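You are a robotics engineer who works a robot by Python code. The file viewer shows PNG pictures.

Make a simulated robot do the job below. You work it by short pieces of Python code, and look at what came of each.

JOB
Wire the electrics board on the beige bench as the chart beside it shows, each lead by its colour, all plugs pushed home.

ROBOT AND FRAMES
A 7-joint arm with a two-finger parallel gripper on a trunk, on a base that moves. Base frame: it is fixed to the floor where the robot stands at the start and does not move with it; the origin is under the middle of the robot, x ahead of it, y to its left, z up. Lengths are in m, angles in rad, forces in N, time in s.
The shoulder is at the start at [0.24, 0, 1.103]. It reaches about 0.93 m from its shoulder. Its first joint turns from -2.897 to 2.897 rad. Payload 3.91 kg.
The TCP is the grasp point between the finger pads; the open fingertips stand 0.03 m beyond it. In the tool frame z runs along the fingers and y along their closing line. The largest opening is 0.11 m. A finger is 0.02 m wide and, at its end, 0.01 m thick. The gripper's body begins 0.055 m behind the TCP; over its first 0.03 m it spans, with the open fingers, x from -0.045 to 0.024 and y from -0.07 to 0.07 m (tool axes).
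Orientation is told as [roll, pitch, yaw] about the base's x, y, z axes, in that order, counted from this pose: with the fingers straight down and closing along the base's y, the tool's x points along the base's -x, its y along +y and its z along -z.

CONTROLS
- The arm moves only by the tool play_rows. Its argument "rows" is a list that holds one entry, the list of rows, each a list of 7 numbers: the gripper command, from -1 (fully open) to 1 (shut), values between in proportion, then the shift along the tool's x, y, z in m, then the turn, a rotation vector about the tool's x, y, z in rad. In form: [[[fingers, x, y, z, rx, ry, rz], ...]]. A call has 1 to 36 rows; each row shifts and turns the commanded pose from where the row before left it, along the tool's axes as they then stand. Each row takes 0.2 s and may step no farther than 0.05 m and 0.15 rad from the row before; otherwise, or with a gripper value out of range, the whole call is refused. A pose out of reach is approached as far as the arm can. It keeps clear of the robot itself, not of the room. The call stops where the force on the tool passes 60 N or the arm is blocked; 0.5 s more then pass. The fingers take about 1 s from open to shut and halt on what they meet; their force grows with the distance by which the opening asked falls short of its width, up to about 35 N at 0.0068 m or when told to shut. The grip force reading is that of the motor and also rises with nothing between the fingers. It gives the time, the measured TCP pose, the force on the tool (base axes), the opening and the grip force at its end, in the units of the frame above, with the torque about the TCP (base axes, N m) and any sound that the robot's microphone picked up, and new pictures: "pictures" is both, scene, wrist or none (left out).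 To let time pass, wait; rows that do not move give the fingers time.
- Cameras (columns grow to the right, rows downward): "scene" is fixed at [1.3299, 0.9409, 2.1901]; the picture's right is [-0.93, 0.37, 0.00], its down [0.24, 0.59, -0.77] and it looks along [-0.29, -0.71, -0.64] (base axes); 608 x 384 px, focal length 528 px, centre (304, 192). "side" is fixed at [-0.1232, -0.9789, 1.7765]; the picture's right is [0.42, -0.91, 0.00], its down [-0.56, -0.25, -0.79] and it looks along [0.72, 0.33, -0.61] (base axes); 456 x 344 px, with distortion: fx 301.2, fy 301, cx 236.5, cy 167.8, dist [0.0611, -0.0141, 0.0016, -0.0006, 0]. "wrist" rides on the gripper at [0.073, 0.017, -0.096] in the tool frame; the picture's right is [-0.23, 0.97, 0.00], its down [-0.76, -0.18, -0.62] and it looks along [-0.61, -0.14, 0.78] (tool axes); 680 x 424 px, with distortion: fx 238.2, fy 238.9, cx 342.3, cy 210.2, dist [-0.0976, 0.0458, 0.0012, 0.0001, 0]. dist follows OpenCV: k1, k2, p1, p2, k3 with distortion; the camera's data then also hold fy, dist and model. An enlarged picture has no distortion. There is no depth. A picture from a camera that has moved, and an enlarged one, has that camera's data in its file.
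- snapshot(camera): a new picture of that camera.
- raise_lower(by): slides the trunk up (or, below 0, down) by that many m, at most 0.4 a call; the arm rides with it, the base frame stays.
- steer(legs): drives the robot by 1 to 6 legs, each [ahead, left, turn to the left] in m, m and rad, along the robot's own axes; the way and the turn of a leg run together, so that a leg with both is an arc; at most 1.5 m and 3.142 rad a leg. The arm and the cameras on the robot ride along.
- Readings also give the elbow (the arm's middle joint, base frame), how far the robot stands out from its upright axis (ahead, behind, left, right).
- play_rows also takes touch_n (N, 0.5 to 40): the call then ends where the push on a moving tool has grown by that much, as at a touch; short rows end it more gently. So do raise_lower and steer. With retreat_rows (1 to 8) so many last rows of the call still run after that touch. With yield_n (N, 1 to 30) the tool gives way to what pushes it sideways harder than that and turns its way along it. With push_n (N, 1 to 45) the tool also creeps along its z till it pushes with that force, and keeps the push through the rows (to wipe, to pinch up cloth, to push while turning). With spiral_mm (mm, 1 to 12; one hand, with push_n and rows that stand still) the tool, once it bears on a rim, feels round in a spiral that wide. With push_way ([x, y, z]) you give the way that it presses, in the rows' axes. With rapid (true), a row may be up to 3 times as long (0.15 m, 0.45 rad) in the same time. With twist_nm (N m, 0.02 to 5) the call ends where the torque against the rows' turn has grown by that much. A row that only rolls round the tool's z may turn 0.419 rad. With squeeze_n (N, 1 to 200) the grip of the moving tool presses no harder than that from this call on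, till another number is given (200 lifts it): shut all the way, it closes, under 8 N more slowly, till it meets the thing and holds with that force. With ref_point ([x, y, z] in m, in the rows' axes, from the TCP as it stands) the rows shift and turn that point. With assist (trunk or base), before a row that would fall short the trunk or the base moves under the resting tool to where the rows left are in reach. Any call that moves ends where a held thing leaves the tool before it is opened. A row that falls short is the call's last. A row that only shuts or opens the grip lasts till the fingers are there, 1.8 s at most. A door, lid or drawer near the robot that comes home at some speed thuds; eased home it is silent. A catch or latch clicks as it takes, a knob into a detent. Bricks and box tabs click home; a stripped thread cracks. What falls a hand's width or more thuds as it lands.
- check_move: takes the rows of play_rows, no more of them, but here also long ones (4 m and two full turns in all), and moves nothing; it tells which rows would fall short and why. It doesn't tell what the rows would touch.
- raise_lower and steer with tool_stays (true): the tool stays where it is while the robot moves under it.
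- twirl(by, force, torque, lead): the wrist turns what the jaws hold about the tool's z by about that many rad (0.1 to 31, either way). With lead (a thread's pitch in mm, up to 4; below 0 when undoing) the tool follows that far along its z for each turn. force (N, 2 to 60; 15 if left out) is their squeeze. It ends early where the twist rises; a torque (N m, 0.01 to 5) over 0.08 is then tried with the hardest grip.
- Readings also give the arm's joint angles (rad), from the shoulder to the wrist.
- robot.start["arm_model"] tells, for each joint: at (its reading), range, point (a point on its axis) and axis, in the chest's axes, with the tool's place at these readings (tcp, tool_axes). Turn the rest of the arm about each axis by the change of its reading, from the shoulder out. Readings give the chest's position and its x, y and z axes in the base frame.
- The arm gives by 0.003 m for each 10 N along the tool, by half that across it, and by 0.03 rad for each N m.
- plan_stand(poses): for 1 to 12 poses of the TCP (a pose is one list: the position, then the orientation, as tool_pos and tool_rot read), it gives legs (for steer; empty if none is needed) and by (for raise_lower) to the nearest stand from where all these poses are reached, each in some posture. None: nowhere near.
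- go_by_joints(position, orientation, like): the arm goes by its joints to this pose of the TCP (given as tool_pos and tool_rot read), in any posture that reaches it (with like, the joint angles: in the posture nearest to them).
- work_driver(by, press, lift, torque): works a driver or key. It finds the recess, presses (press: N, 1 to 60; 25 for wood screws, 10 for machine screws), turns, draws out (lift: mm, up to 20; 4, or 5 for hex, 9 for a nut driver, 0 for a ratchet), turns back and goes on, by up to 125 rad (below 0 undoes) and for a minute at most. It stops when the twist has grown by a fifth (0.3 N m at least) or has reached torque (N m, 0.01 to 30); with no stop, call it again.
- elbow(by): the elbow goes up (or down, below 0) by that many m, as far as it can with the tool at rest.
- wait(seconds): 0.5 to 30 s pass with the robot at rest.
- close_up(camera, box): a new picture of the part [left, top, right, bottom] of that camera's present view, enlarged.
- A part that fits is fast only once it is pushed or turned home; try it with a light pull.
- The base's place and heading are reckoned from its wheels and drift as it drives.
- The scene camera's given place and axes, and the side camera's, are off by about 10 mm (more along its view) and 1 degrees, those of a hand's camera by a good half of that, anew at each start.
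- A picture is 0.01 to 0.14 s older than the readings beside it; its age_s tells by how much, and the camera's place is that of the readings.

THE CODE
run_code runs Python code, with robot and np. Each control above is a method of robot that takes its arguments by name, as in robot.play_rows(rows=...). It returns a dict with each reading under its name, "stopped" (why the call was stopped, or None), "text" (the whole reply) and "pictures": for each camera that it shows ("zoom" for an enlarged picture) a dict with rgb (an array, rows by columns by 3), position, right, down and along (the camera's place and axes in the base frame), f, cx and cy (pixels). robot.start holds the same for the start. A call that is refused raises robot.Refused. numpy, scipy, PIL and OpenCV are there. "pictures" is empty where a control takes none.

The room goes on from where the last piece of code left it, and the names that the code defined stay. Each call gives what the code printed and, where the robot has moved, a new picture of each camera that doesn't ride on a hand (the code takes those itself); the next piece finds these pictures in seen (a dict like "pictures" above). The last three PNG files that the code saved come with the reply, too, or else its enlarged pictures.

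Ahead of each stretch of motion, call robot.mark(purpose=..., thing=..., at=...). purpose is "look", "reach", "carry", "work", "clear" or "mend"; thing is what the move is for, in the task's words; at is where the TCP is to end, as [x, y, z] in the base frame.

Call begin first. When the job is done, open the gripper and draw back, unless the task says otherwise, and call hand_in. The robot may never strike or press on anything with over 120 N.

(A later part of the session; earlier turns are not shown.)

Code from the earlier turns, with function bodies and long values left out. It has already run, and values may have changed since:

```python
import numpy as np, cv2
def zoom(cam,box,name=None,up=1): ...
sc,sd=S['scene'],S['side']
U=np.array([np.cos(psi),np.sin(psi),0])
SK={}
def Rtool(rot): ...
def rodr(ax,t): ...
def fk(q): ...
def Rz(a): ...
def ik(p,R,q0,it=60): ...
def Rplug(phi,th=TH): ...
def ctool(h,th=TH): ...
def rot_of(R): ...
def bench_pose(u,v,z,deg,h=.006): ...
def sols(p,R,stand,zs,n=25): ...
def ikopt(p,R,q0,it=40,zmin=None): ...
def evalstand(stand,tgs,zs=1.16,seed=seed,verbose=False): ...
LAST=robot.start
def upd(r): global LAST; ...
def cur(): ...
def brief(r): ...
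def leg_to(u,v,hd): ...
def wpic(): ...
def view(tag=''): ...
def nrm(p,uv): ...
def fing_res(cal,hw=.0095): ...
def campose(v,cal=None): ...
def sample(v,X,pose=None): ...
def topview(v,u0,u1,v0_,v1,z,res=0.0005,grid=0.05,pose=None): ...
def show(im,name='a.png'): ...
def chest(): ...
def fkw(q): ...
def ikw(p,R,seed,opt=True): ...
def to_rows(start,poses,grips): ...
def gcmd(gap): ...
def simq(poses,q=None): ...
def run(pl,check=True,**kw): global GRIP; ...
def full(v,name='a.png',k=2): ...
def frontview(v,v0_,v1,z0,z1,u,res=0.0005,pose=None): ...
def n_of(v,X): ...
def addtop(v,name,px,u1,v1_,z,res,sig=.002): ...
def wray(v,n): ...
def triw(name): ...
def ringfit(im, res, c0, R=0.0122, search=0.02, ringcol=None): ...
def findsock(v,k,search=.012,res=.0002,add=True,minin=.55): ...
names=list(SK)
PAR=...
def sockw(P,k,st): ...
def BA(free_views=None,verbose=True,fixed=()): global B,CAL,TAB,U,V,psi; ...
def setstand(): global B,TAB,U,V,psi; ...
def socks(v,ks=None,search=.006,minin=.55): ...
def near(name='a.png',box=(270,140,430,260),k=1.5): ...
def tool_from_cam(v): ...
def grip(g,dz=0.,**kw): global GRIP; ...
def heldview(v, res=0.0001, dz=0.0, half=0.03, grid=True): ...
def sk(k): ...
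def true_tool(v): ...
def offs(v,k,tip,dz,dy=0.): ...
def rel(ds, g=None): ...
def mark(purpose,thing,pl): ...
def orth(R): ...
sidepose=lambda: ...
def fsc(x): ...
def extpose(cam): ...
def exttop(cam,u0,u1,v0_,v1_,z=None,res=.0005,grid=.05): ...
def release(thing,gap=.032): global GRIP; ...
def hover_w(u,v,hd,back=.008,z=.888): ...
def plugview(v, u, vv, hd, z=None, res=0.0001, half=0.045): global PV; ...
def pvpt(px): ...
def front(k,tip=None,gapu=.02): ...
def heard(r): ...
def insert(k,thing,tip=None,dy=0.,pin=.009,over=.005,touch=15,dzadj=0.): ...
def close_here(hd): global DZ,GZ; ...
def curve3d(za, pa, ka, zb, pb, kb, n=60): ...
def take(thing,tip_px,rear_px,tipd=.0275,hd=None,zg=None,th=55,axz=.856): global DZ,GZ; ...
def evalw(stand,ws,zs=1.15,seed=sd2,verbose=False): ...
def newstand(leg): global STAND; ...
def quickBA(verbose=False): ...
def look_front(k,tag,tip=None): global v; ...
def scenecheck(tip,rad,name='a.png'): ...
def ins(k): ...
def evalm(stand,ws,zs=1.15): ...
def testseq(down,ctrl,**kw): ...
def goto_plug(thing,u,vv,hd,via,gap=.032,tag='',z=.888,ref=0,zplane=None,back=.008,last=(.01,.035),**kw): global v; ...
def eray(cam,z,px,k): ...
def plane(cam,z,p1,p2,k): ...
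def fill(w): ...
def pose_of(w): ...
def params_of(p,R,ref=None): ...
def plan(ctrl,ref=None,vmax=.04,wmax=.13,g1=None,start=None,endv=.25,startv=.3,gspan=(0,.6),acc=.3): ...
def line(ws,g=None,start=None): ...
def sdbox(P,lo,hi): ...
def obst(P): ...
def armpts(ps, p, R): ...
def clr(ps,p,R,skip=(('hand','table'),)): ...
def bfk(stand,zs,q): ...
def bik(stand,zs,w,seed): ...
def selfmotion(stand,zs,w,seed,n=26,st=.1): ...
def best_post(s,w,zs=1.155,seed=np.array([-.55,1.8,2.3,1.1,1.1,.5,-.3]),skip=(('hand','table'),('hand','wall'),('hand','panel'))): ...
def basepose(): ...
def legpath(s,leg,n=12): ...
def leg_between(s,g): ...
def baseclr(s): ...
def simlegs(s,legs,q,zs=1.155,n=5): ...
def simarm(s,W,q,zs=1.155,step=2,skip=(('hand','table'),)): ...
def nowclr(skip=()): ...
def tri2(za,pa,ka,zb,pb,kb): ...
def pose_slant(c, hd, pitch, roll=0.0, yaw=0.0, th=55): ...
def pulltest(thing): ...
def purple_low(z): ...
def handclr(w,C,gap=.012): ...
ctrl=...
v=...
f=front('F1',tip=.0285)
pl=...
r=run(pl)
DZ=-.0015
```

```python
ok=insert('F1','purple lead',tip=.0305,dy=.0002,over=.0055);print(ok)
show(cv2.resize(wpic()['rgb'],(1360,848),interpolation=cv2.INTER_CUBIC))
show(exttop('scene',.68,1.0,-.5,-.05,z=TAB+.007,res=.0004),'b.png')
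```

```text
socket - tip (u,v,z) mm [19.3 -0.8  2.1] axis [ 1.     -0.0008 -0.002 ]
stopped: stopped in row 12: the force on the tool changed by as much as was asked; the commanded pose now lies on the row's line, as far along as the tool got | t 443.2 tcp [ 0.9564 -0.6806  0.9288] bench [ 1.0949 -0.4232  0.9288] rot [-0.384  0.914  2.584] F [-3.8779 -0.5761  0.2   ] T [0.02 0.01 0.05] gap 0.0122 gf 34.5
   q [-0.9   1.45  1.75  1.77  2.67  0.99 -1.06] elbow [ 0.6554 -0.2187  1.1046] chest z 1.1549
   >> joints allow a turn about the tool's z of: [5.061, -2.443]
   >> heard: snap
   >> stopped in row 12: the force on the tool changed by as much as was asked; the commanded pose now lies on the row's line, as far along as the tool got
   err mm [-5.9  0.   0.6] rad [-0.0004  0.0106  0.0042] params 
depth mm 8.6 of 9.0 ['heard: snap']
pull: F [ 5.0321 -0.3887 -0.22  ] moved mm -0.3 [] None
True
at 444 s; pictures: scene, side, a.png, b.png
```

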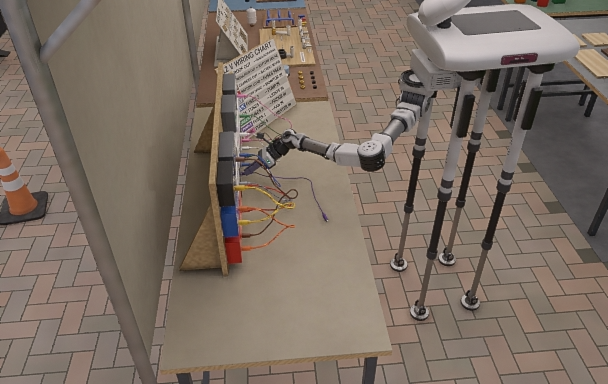

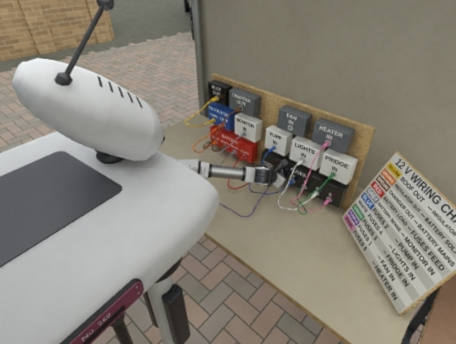

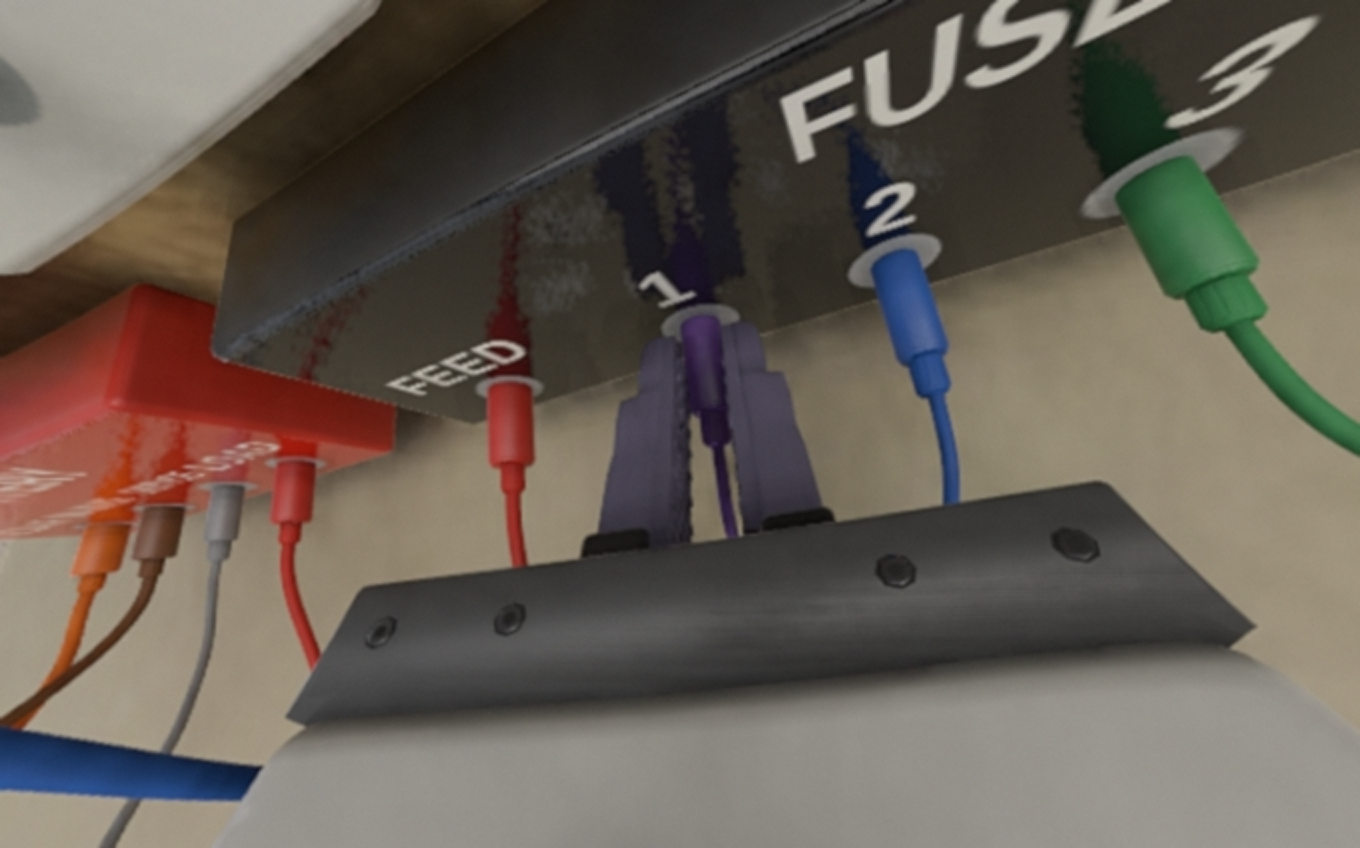

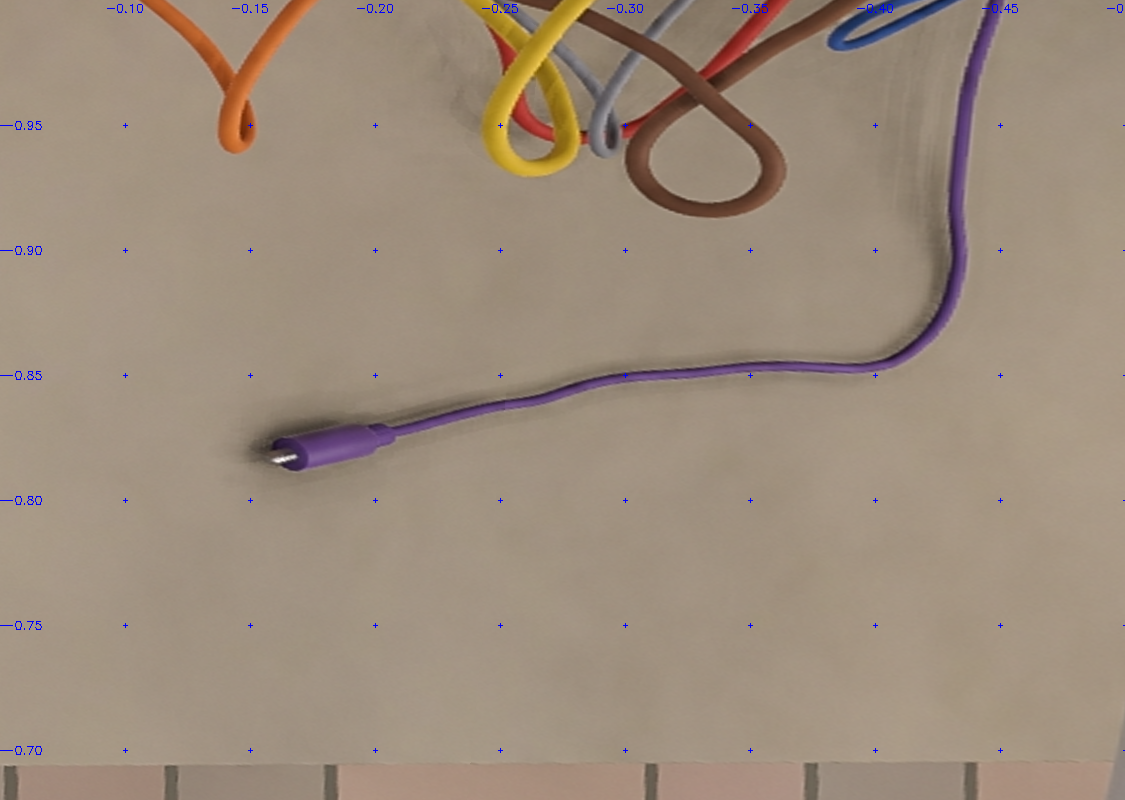

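```python
via=[(1.085,-.419,.913,0,55,-13),(1.055,-.421,.96,0,55,-13),(1.01,-.42,1.04,2,55,-10),(.92,-.37,1.05,35,55,-3),(.85,-.26,.99,85)]
hd_=97;hv=hover_w(.822,-.186,hd_);h=np.radians(hd_)
pl=plan(via+[(hv[0]-.01*np.cos(h),hv[1]-.01*np.sin(h),.888+.035,hd_),hv],ref=0)
q=simarm(basepose(),list(pl['W'])+[np.array([.822,-.186,.858,hd_,55])],np.array(LAST['joint angles']),step=2)
print(len(pl['rows']),robot.check_move(rows=[pl['rows']+line([(.822,-.186,.858,hd_)],start=pl['poses'][-1])['rows']])['text'])
zb=zoom('scene',[230,125,310,190],'a.png',1.5)
```

```text
[ 1.094 -0.419  0.916 -0.111 55.02 ] [-0.94  1.45  1.76  1.85  2.7   1.02 -1.08] e 0.0 elb [ 0.65 -0.21  1.11] [(0.069, 'cam', 'boxes'), (0.112, 'wrist', 'table')]
[ 1.051 -0.42   0.969  0.443 55.   ] [-1.03  1.53  1.69  2.03  2.61  1.11 -1.09] e 0.0 elb [ 0.62 -0.19  1.14] [(0.112, 'cam', 'boxes'), (0.162, 'cam', 'panel')]
[ 1.001 -0.411  1.029  7.466 55.   ] [-1.11  1.6   1.56  2.2   2.49  1.3  -1.19] e 0.0 elb [ 0.6  -0.17  1.16] [(0.156, 'cam', 'boxes'), (0.206, 'cam', 'panel')]
[ 0.958 -0.389  1.043 22.    55.   ] [-1.13  1.6   1.51  2.29  2.48  1.55 -1.4 ] e 0.0 elb [ 0.59 -0.17  1.17] [(0.189, 'cam', 'boxes'), (0.239, 'cam', 'panel')]
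[ 0.925 -0.362  1.039 36.72  55.   ] [-1.12  1.58  1.51  2.33  2.48  1.78 -1.6 ] e 0.0 elb [ 0.59 -0.17  1.16] [(0.206, 'hand', 'boxes'), (0.238, 'wrist', 'table')]
[ 0.899 -0.332  1.027 51.532 55.   ] [-1.11  1.55  1.54  2.31  2.48  1.97 -1.77] e 0.0 elb [ 0.6  -0.17  1.15] [(0.21, 'hand', 'boxes'), (0.226, 'wrist', 'table')]
[ 0.876 -0.299  1.008 66.383 55.   ] [-1.11  1.68  1.65  2.26  2.34  2.   -2.07] e 0.0 elb [ 0.6  -0.18  1.19] [(0.207, 'wrist', 'table'), (0.211, 'hand', 'boxes')]
[ 0.853 -0.26   0.979 81.253 55.   ] [-1.11  1.74  1.78  2.17  2.22  2.01 -2.31] e 0.0 elb [ 0.6  -0.18  1.21] [(0.178, 'wrist', 'table'), (0.214, 'hand', 'boxes')]
[ 0.829 -0.213  0.927 94.401 55.   ] [-1.13  1.68  1.89  2.06  2.22  2.   -2.44] e 0.0 elb [ 0.59 -0.17  1.18] [(0.126, 'wrist', 'table'), (0.218, 'hand', 'boxes')]
[ 0.823 -0.194  0.888 97.    55.   ] [-1.14  1.63  1.97  2.    2.27  1.96 -2.47] e 0.0 elb [ 0.58 -0.17  1.16] [(0.087, 'wrist', 'table'), (0.219, 'hand', 'boxes')]
[ 0.822 -0.186  0.858 97.    55.   ] [-1.14  1.59  2.02  1.96  2.32  1.92 -2.48] e 0.0 elb [ 0.59 -0.17  1.15] [(0.057, 'wrist', 'table'), (0.22, 'hand', 'boxes')]
19 every row is in reach
at 444 s; pictures: scene, side, a.png
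```

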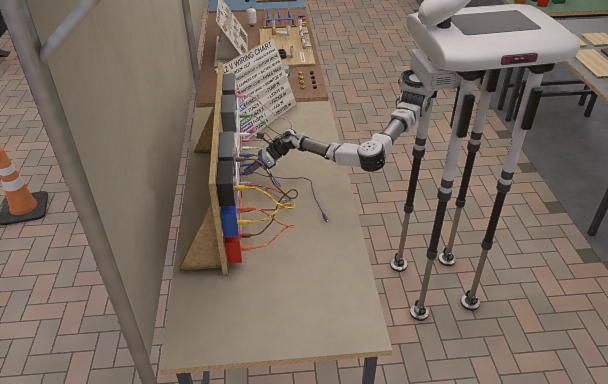

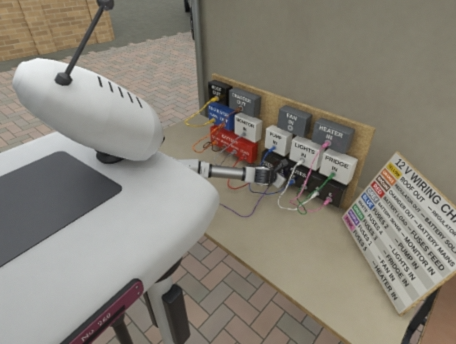

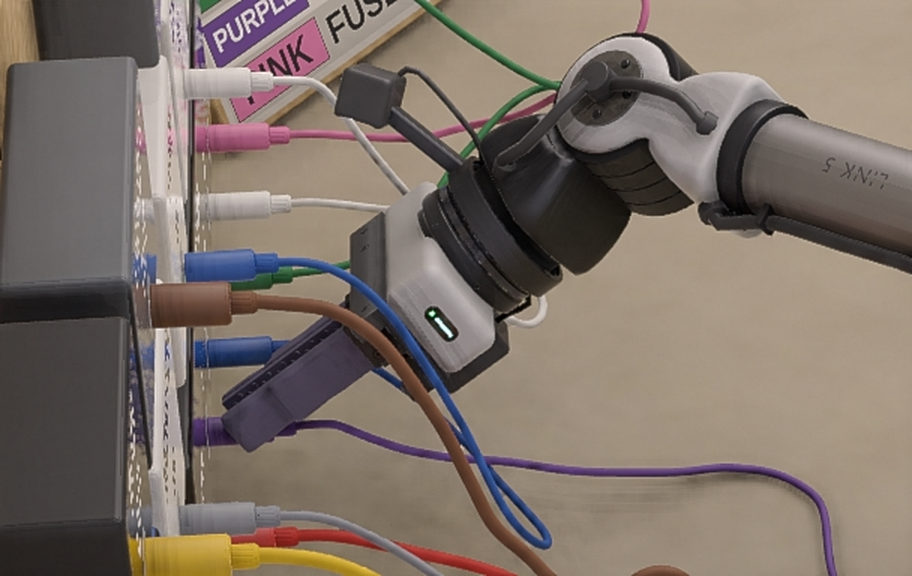

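```python
release('purple lead',gap=.032)
via=[(1.078,-.419,.913,0,55,-13),(1.045,-.423,.955,0,55,-13),(1.0,-.422,1.03,1,55,-10),(.92,-.35,1.04,24,55,-3),(.85,-.235,.985,76)]
goto_plug('purple lead',.822,-.186,97,via,gap=.032,tag='pu2',ref=0)
za=zoom('side',[220,130,340,225],'b.png',2)
```

```text
released: gap 0.0324 F [ 0.4617 -0.1919  0.4   ] []
19 rows; sim end [-1.16  1.59  1.94  1.99  2.31  1.99 -2.43  0.  ]
stopped: None | t 449.4 tcp [ 0.7491 -0.4093  0.9053] bench [ 0.827  -0.2115  0.9053] rot [ 0.001  0.958 -1.698] F [0.6764 0.5853 0.    ] T [0.01 0.01 0.01] gap 0.0324 gf 0.0
   q [-1.07  1.77  2.08  1.99  2.13  1.83 -2.56] elbow [ 0.6026 -0.1839  1.2082] chest z 1.1533
   >> joints allow a turn about the tool's z of: [5.76, -0.524]
   err mm [ 2.  -1.4 -1.1] rad [-0.0018 -0.0008 -0.0005] params [ 0.825  -0.1954  0.8869 96.9703 54.8894  0.033 ]
at 449 s; pictures: scene, side, a.png, b.png
```

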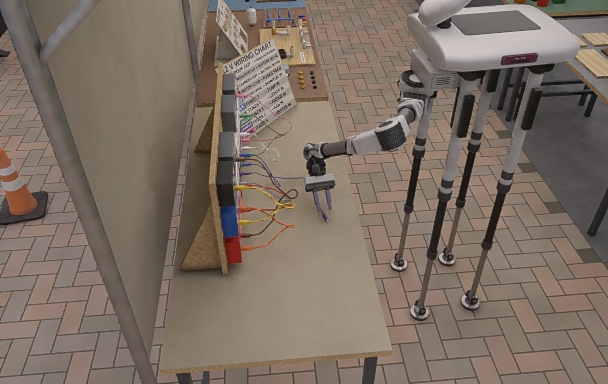

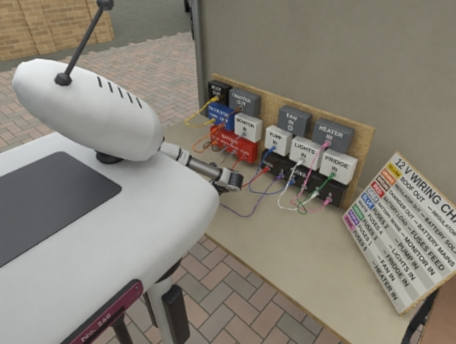

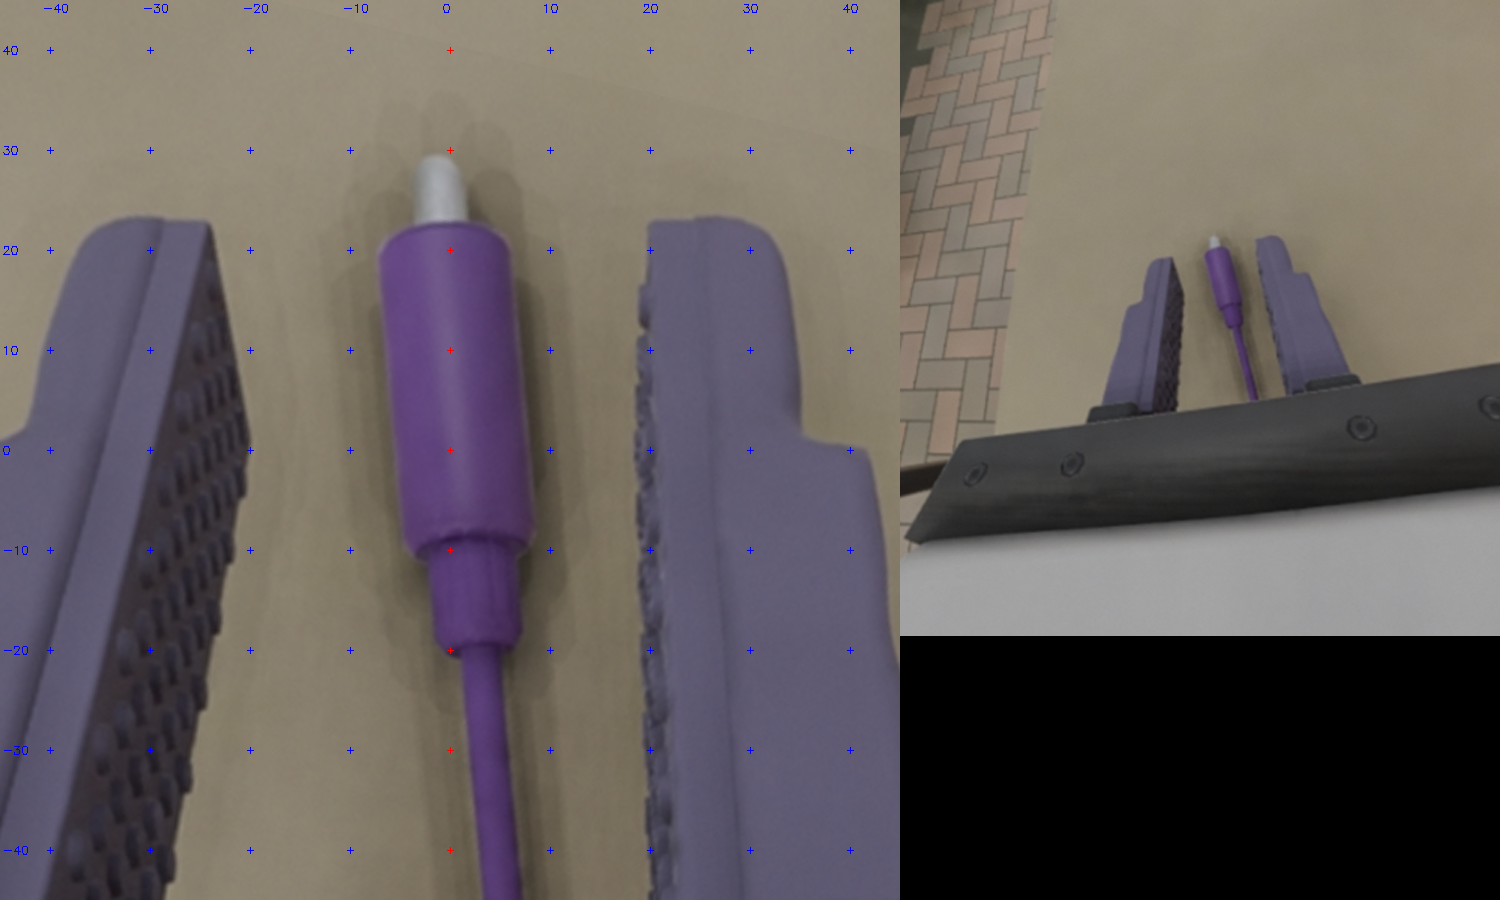

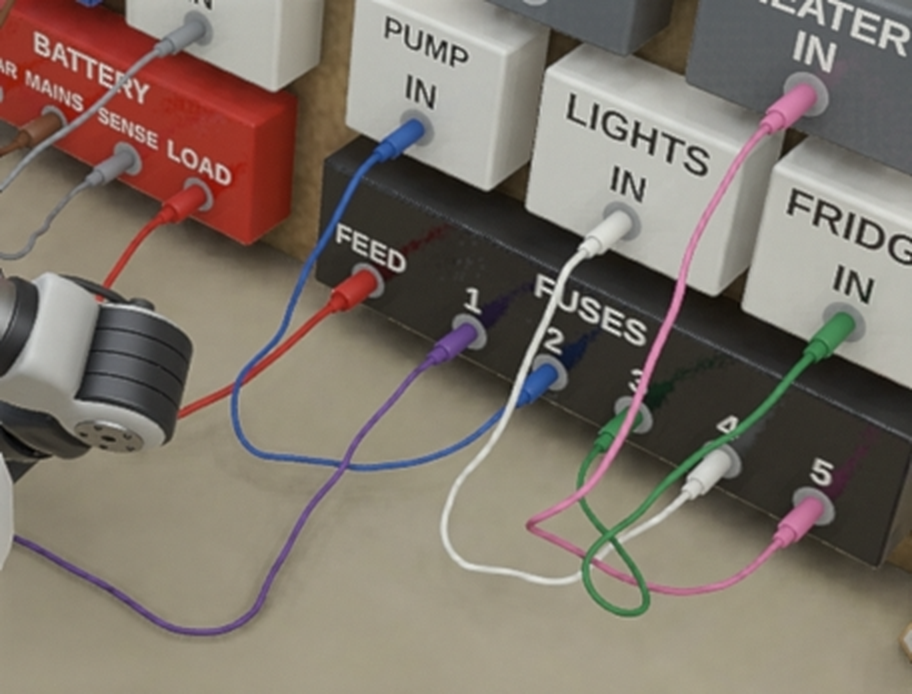

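```python
ok=take('purple lead',(436,155),(478,648),hd=99,axz=.8563);print(ok)
if ok:
    f=front('FAN',tip=.028);w=params_of(*cur(),ref=100)
    pl=plan([(w[0],w[1]-.003,.91,97),(.85,-.235,1.0,68),(.93,-.35,1.14,15),(1.02,f[1],f[2],0),f],ref=100,vmax=.036)
    simarm(basepose(),pl['W'],np.array(LAST['joint angles']),step=3)
    mark('carry','purple lead',pl);r=run(pl)
    if r is not None: look_front('FAN','fan',tip=.028);scenecheck(.028,.0065,'b.png')
```

```text
plug [ 0.8227 -0.1838] 101.9
stopped: None | t 451.5 tcp [ 0.7481 -0.3976  0.8779] bench [ 0.8231 -0.2004  0.8779] rot [ 0.     0.962 -1.663] F [0.3857 0.5111 0.1   ] T [ 0.   -0.01  0.  ] gap 0.0324 gf 0.1
   q [-1.06  1.72  2.12  1.93  2.16  1.81 -2.58] elbow [ 0.6039 -0.1842  1.1872] chest z 1.1533
   >> joints allow a turn about the tool's z of: [5.76, -0.524]
   err mm [-2.1 -0.5  1.5] rad [0.002  0.0003 0.0004] params [ 0.8206 -0.1843  0.8595 99.0225 55.1185  0.    ]
gap 0.0117 grip z 0.8588 0.8595 0.859 DZ -0.0025
True
[ 0.821 -0.186  0.875 97.903 55.085] [-1.07  1.75  2.1   1.97  2.15  1.82 -2.58] e 0.0 elb [ 0.6  -0.18  1.2 ] [(0.074, 'wrist', 'table'), (0.219, 'hand', 'boxes')]
[ 0.839 -0.216  0.959 80.33  55.003] [-1.15  1.94  1.97  2.19  2.17  1.73 -2.4 ] e 0.0 elb [ 0.58 -0.19  1.27] [(0.158, 'wrist', 'table'), (0.23, 'hand', 'boxes')]
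[ 0.867 -0.258  1.024 58.204 55.   ] [-1.26  2.09  1.8   2.34  2.21  1.51 -2.15] e 0.0 elb [ 0.54 -0.2   1.33] [(0.223, 'wrist', 'table'), (0.234, 'hand', 'boxes')]
[ 0.902 -0.307  1.083 36.079 55.   ] [-1.39  2.16  1.59  2.37  2.19  1.21 -1.85] e 0.0 elb [ 0.5  -0.2   1.35] [(0.233, 'hand', 'boxes'), (0.282, 'wrist', 'table')]
[ 0.958 -0.37   1.137 14.119 55.   ] [-1.38  2.16  1.47  2.25  2.06  0.92 -1.48] e 0.0 elb [ 0.5  -0.21  1.36] [(0.202, 'cam', 'boxes'), (0.252, 'cam', 'panel')]
[ 1.046 -0.424  1.164  0.994 55.   ] [-1.14  2.15  1.55  1.97  1.9   0.76 -1.17] e 0.0 elb [ 0.57 -0.22  1.35] [(0.129, 'cam', 'boxes'), (0.178, 'cam', 'panel')]
[ 1.085 -0.429  1.166  0.    55.   ] [-1.04  2.12  1.6   1.83  1.87  0.75 -1.09] e 0.0 elb [ 0.6  -0.23  1.34] [(0.096, 'cam', 'boxes'), (0.143, 'cam', 'panel')]
stopped: None | t 456.3 tcp [ 0.9305 -0.6766  1.1866] bench [ 1.0688 -0.4257  1.1866] rot [-0.006  0.956  2.891] F [ 0.2204 -0.4598 -1.    ] T [0.02 0.   0.  ] gap 0.0117 gf 35.2
   q [-1.02  1.88  1.42  1.82  1.97  0.98 -0.96] elbow [ 0.6128 -0.21    1.2717] chest z 1.1533
   >> joints allow a turn about the tool's z of: [4.014, -2.793]
   err mm [0.6 2.8 2.6] rad [0.0035 0.0039 0.004 ] params [ 1.085  -0.4256  1.1681  0.2283 54.7753 -0.1983]
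cam params [ 1.0858 -0.4258  1.1665  0.3648 54.7649 -0.2843]
CHARGER d mm [-1.5  1.3] r 0.0126 q 0.74 | REGOUT d mm [-1.6  1.9] r 0.0124 q 0.6 | MONITOR d mm [-1.1  1.6] r 0.0126 q 0.72 | LOAD d mm [-1.   1.9] r 0.0126 q 0.56 | FAN d mm [-0.7  1.2] r 0.0126 q 1.0 | HEATER d mm [0.1 1. ] r 0.0125 q 0.82 | PUMP d mm [-0.5  1.3] r 0.0124 q 0.49 | LIGHTS d mm [-0.3  1.2] r 0.0125 q 0.79 | FRIDGE d mm [0.2 1.1] r 0.0124 q 0.78 | F2 d mm [-1.9  1.7] r 0.0112 q 0.47 | F3 d mm [-0.   1.7] r 0.0127 q 0.38 | F4 d mm [0.2 1.6] r 0.0126 q 0.64 | F5 d mm [0.3 1.4] r 0.0126 q 0.64 | 
socket - tip (u,v,z) mm [19.1 -3.5 -0.2] axis [ 1.      0.0064 -0.004 ]
px per mm 9.577584298787945
at 457 s; pictures: scene, side, a.png, b.png
```

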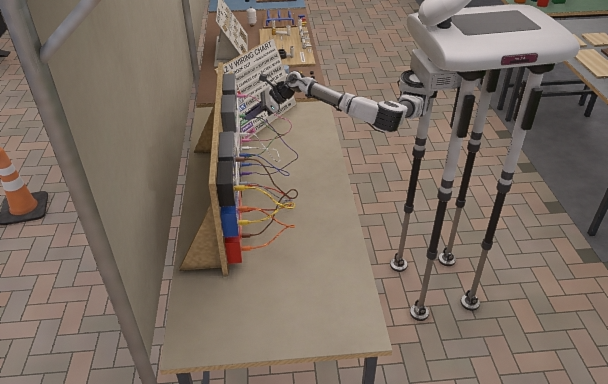

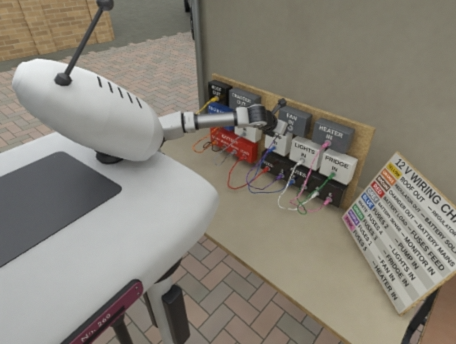

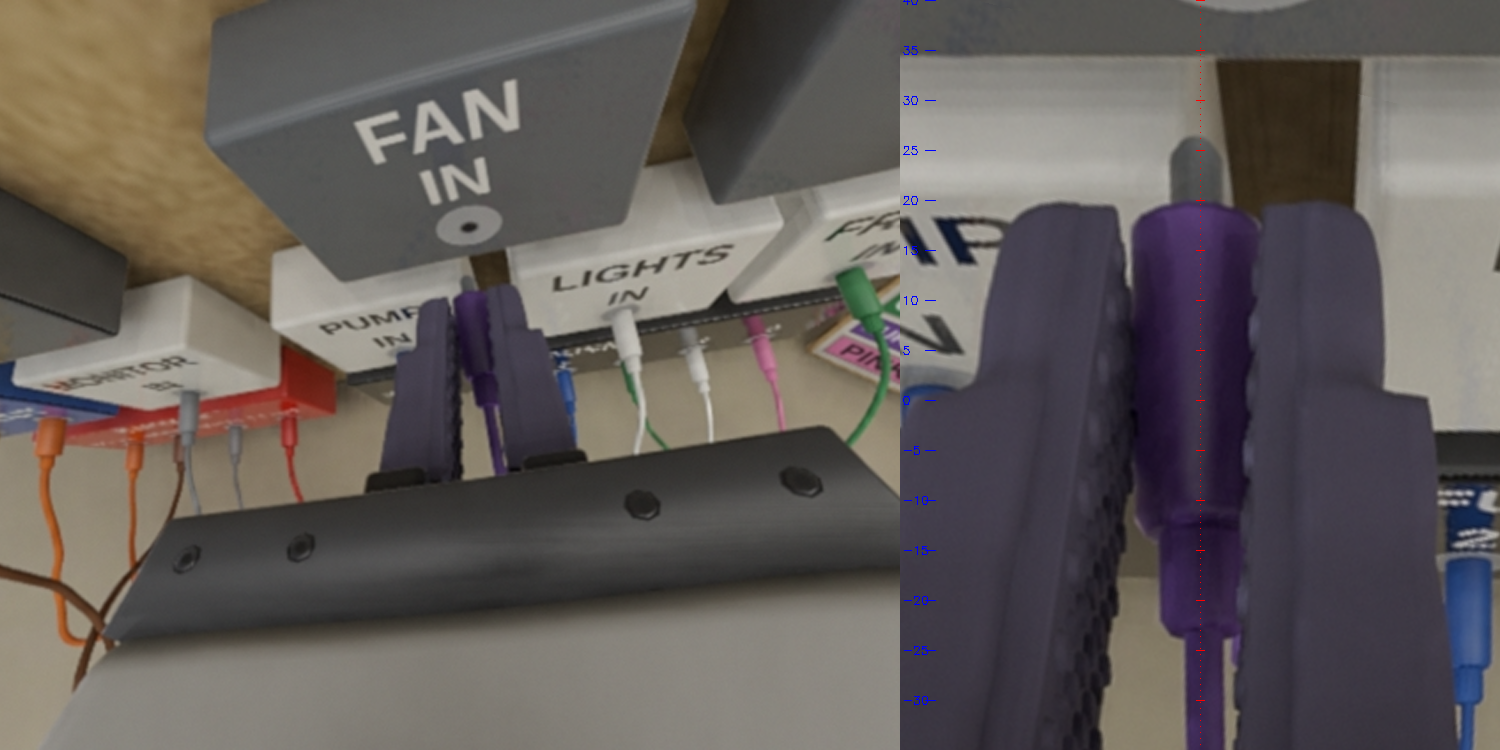

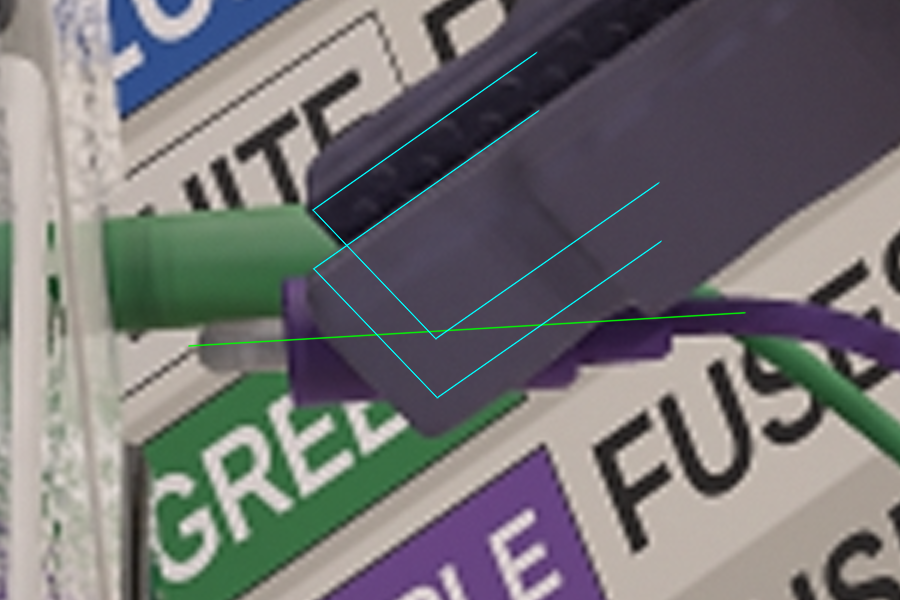

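```python
ok=insert('FAN','purple lead',tip=.0265,dy=-.0003,over=.0055);print(ok)
show(cv2.resize(wpic()['rgb'],(1360,848),interpolation=cv2.INTER_CUBIC))
```

```text
socket - tip (u,v,z) mm [20.6 -3.8 -0.2] axis [ 1.      0.0064 -0.004 ]
stopped: stopped in row 12: the force on the tool changed by as much as was asked; the commanded pose now lies on the row's line, as far along as the tool got | t 460.0 tcp [ 0.9598 -0.6873  1.1844] bench [ 1.0999 -0.4289  1.1844] rot [-0.006  0.951  2.896] F [-3.8876  1.4856  2.1   ] T [ 0.05  0.06 -0.03] gap 0.0117 gf 35.6
   q [-0.94  1.88  1.46  1.7   1.96  0.96 -0.92] elbow [ 0.6365 -0.2268  1.2702] chest z 1.1538
   >> joints allow a turn about the tool's z of: [4.014, -2.793]
   >> heard: snap
   >> stopped in row 12: the force on the tool changed by as much as was asked; the commanded pose now lies on the row's line, as far along as the tool got
   err mm [-4.   0.7 -2. ] rad [-0.     0.005  0.005] params 
depth mm 10.5 of 9.0 ['heard: snap']
pull: F [2.6924 2.0281 2.    ] moved mm -0.4 [] None
True
at 461 s; pictures: scene, side, a.png
```

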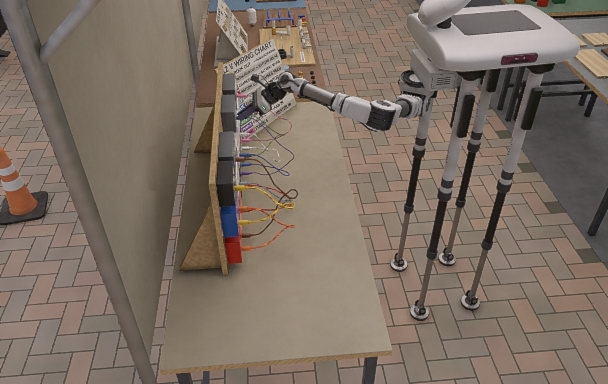

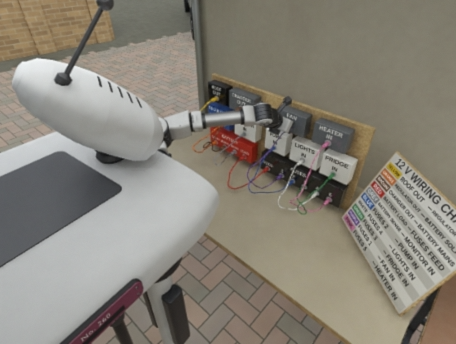

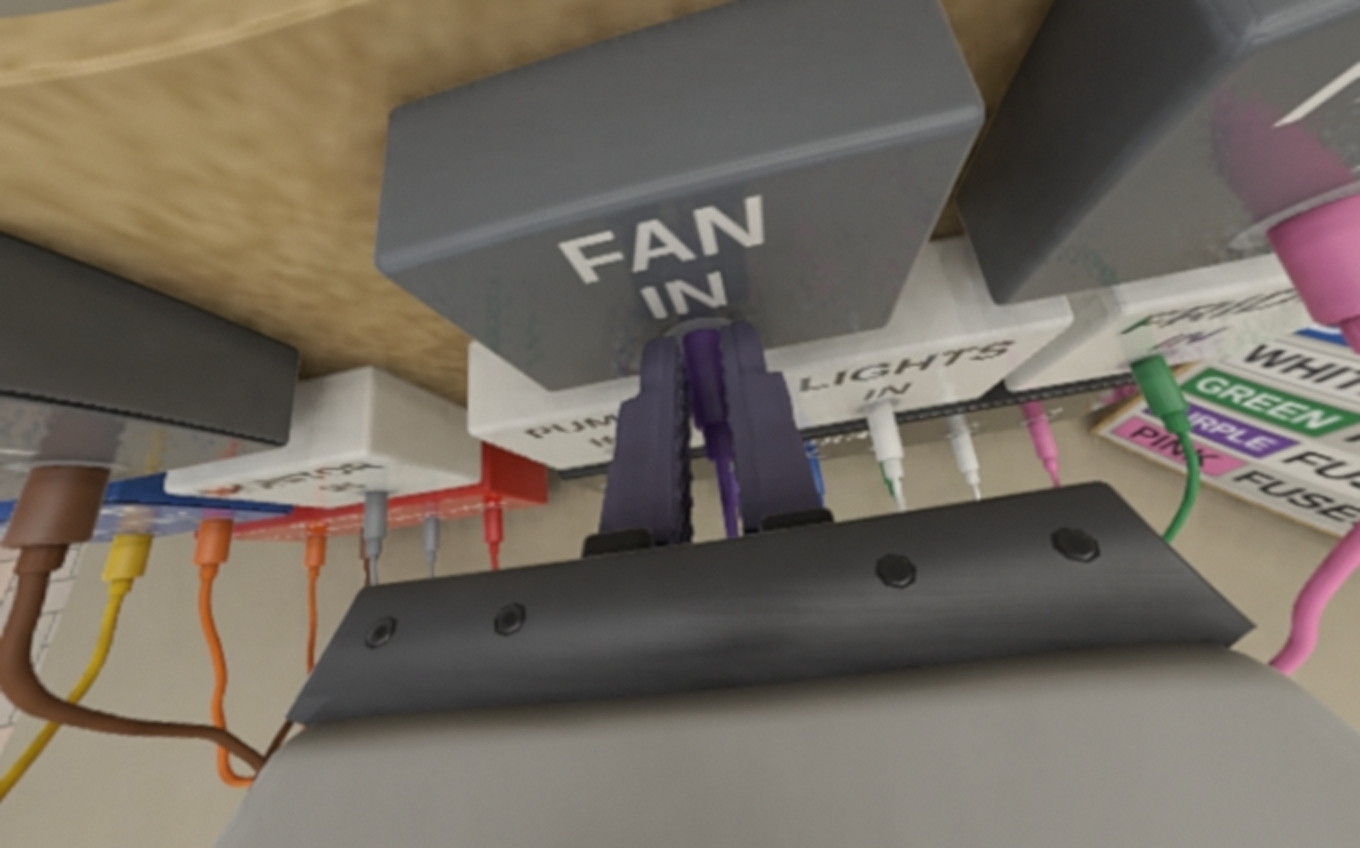

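```python
release('purple lead',gap=.032)
pl=plan([(1.095,-.429,1.19,0,55),(1.03,-.42,1.24,0,57),(.93,-.39,1.26,0,66),(.88,-.37,1.25,0,72)],ref=0,g1=-1.,gspan=(.35,.9))
mark('clear','purple lead',pl);r=run(pl)
v=view('final');socks(v)
show(cv2.resize(v['full']['rgb'],(1360,848),interpolation=cv2.INTER_CUBIC),'a.png')
za=zoom('side',[190,65,385,225],'b.png',2.6);zb=zoom('side',[335,145,456,320],'c.png',2.2)
```

```text
released: gap 0.0318 F [-0.2471  0.969  -0.5   ] []
stopped: None | t 464.1 tcp [ 0.7403 -0.5706  1.261 ] bench [ 0.8583 -0.37    1.261 ] rot [0.01  1.257 2.909] F [-0.608  0.361  0.7  ] T [-0.01  0.01  0.  ] gap 0.11 gf 0.0
   q [-1.63  1.67  1.    2.44  2.03  1.   -1.  ] elbow [ 0.4071 -0.1423  1.2095] chest z 1.1535
   >> joints allow a turn about the tool's z of: [1.222, -2.793]
   err mm [-0.7 -0.  -1.8] rad [-0.0031 -0.0004  0.0075] params [ 0.8793 -0.3699  1.2482  0.4324 72.0216  0.1769]
ROOF d mm [ 0.6 -1.4] r 0.0128 q 0.76 | CHARGER d mm [ 0.5 -1.2] r 0.0127 q 0.75 | PANEL d mm [ 0.7 -1.8] r 0.0126 q 0.75 | REGOUT d mm [ 0.7 -1.7] r 0.0126 q 0.65 | MONITOR d mm [ 0.6 -1.9] r 0.0126 q 0.82 | SOLAR d mm [ 0.5 -3. ] r 0.0136 q 0.25 | MAINS d mm [3.2 2.2] r 0.0119 q 0.24 | SENSE d mm [ 0.8 -2.4] r 0.013 q 0.42 | LOAD d mm [ 0.5 -2.2] r 0.0129 q 0.69 | FAN d mm [-0.  -1.2] r 0.0127 q 0.82 | HEATER d mm [-0.1 -0.9] r 0.0126 q 0.83 | PUMP d mm [ 0.1 -1.8] r 0.0126 q 0.81 | LIGHTS d mm [-0.3 -1.3] r 0.0126 q 0.78 | FRIDGE d mm [-0.4 -1.1] r 0.0125 q 0.81 | FEED d mm [ 0.1 -2.2] r 0.0129 q 0.75 | F1 d mm [-0.2 -2.2] r 0.0129 q 0.68 | F2 d mm [-0.4 -2.1] r 0.0129 q 0.81 | F3 d mm [ 0.2 -2. ] r 0.0122 q 0.51 | F5 d mm [-0.  -3.1] r 0.014 q 0.33 |
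at 464 s; pictures: scene, side, a.png, b.png, c.png
```

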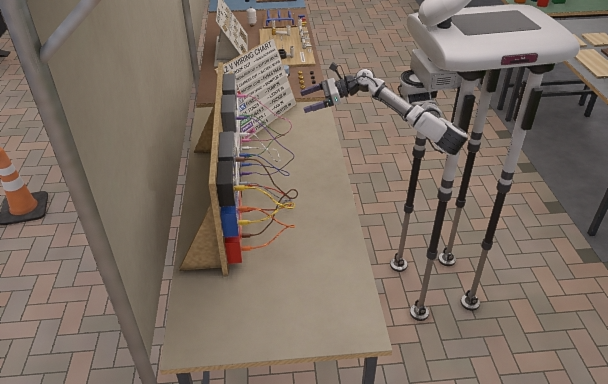

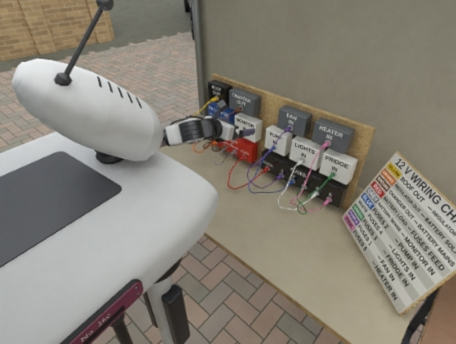

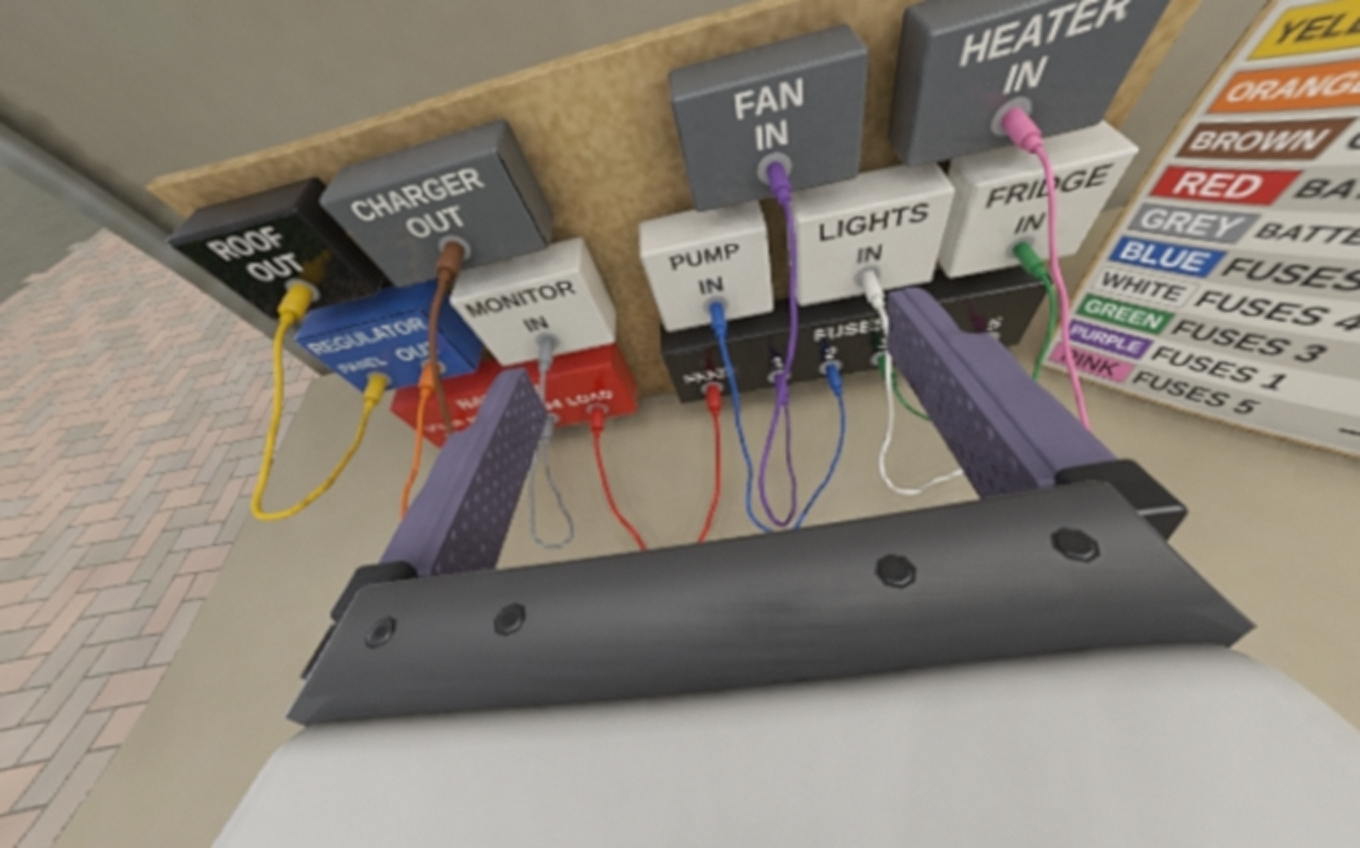

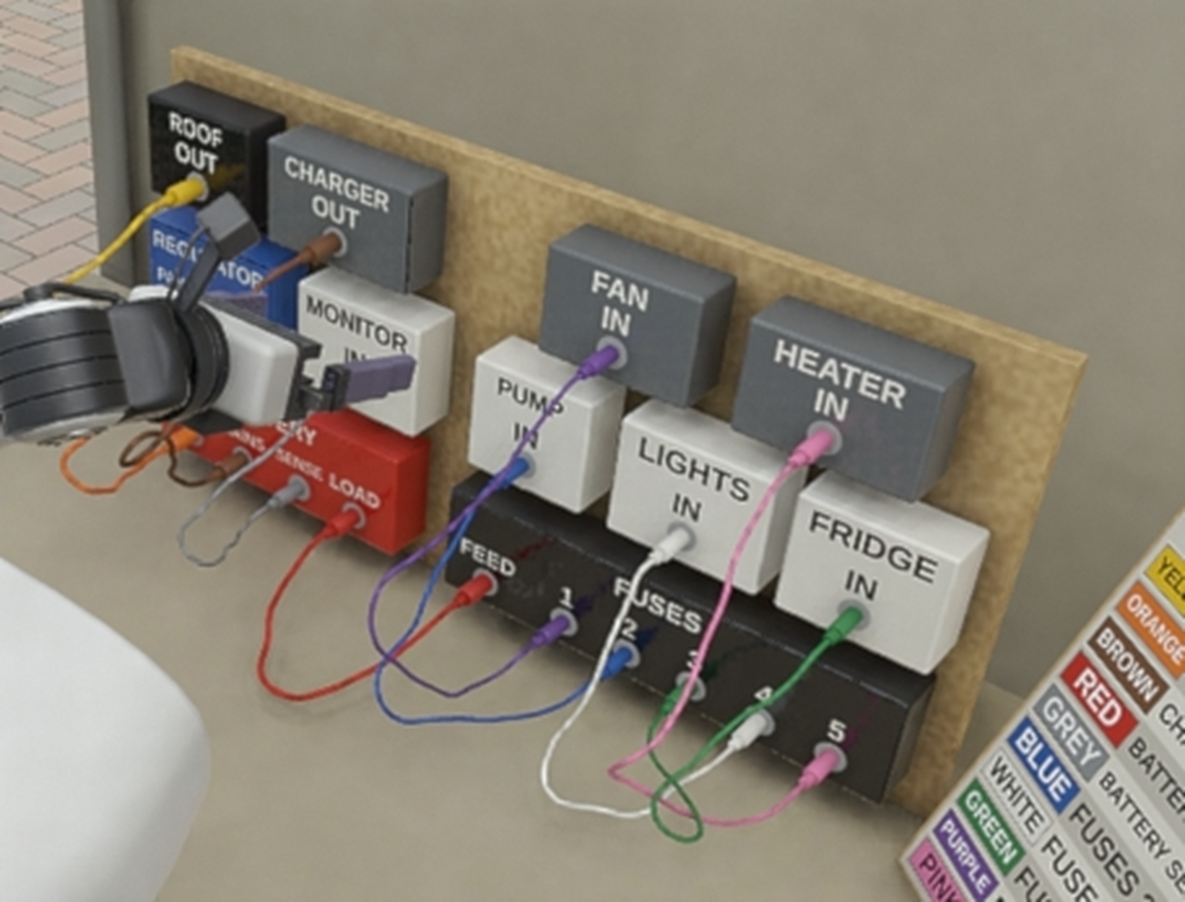

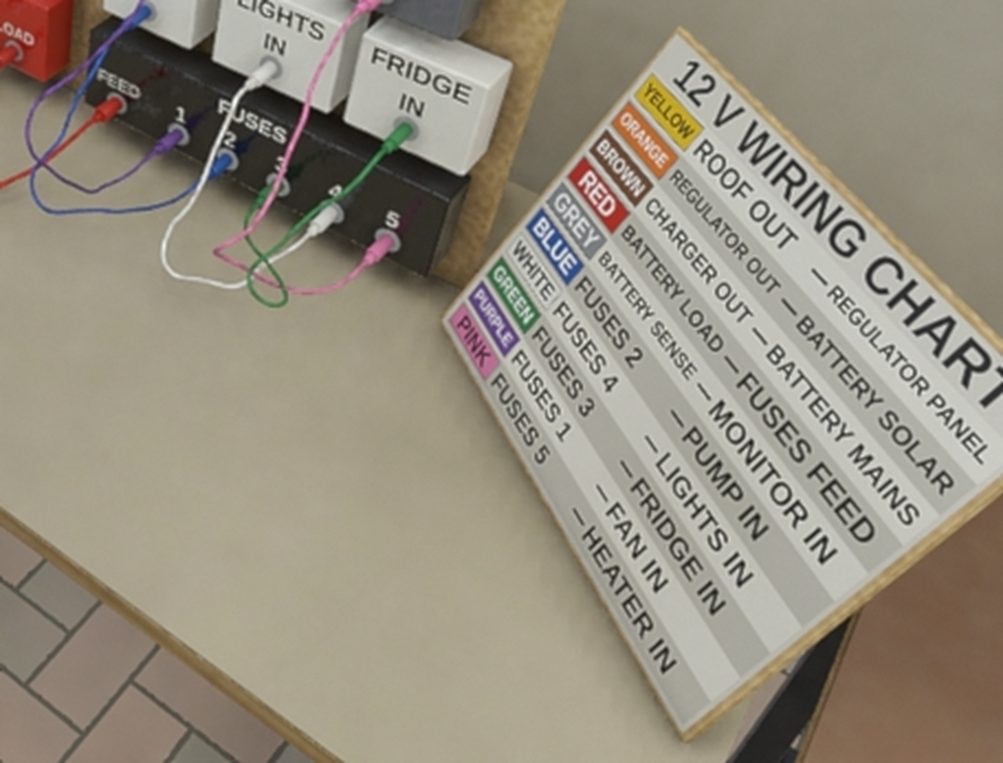

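```python
t,Rs=extpose('scene');tiles=[]
for k in names:
    cc=(SK[k]-U*.015-t)@Rs;uv=cc[:2]/cc[2]*sc['f']+[304,192]
    z=zoom('scene',[int(uv[0]-25),int(uv[1]-16),int(uv[0]+25),int(uv[1]+16)])
    p=cc[:2]/cc[2]*z['f']+[z['cx'],z['cy']];hw=.036*z['f']/cc[2];s_=300/(2*hw)
    im=cv2.warpAffine(z['rgb'],np.array([[s_,0,150-p[0]*s_],[0,s_,90-p[1]*s_]]),(300,180),flags=cv2.INTER_CUBIC)
    cv2.putText(im,k,(150,20),0,.6,(255,255,255),2);cv2.circle(im,(int(150-.015/.036*150),90),2,(0,255,0),-1);tiles.append(im)
show(np.vstack([np.hstack(tiles[i:i+5]) for i in range(0,20,5)]),'a.png')
a0=robot.start['pictures']['scene']['rgb'];a1=robot.snapshot(camera='scene')['pictures']['scene']['rgb']
show(np.hstack([cv2.resize(x[:300,140:400],None,fx=2.6,fy=2.6,interpolation=cv2.INTER_CUBIC) for x in (a0,a1)]),'b.png')
```

```text
at 464 s; pictures: a.png, b.png
```

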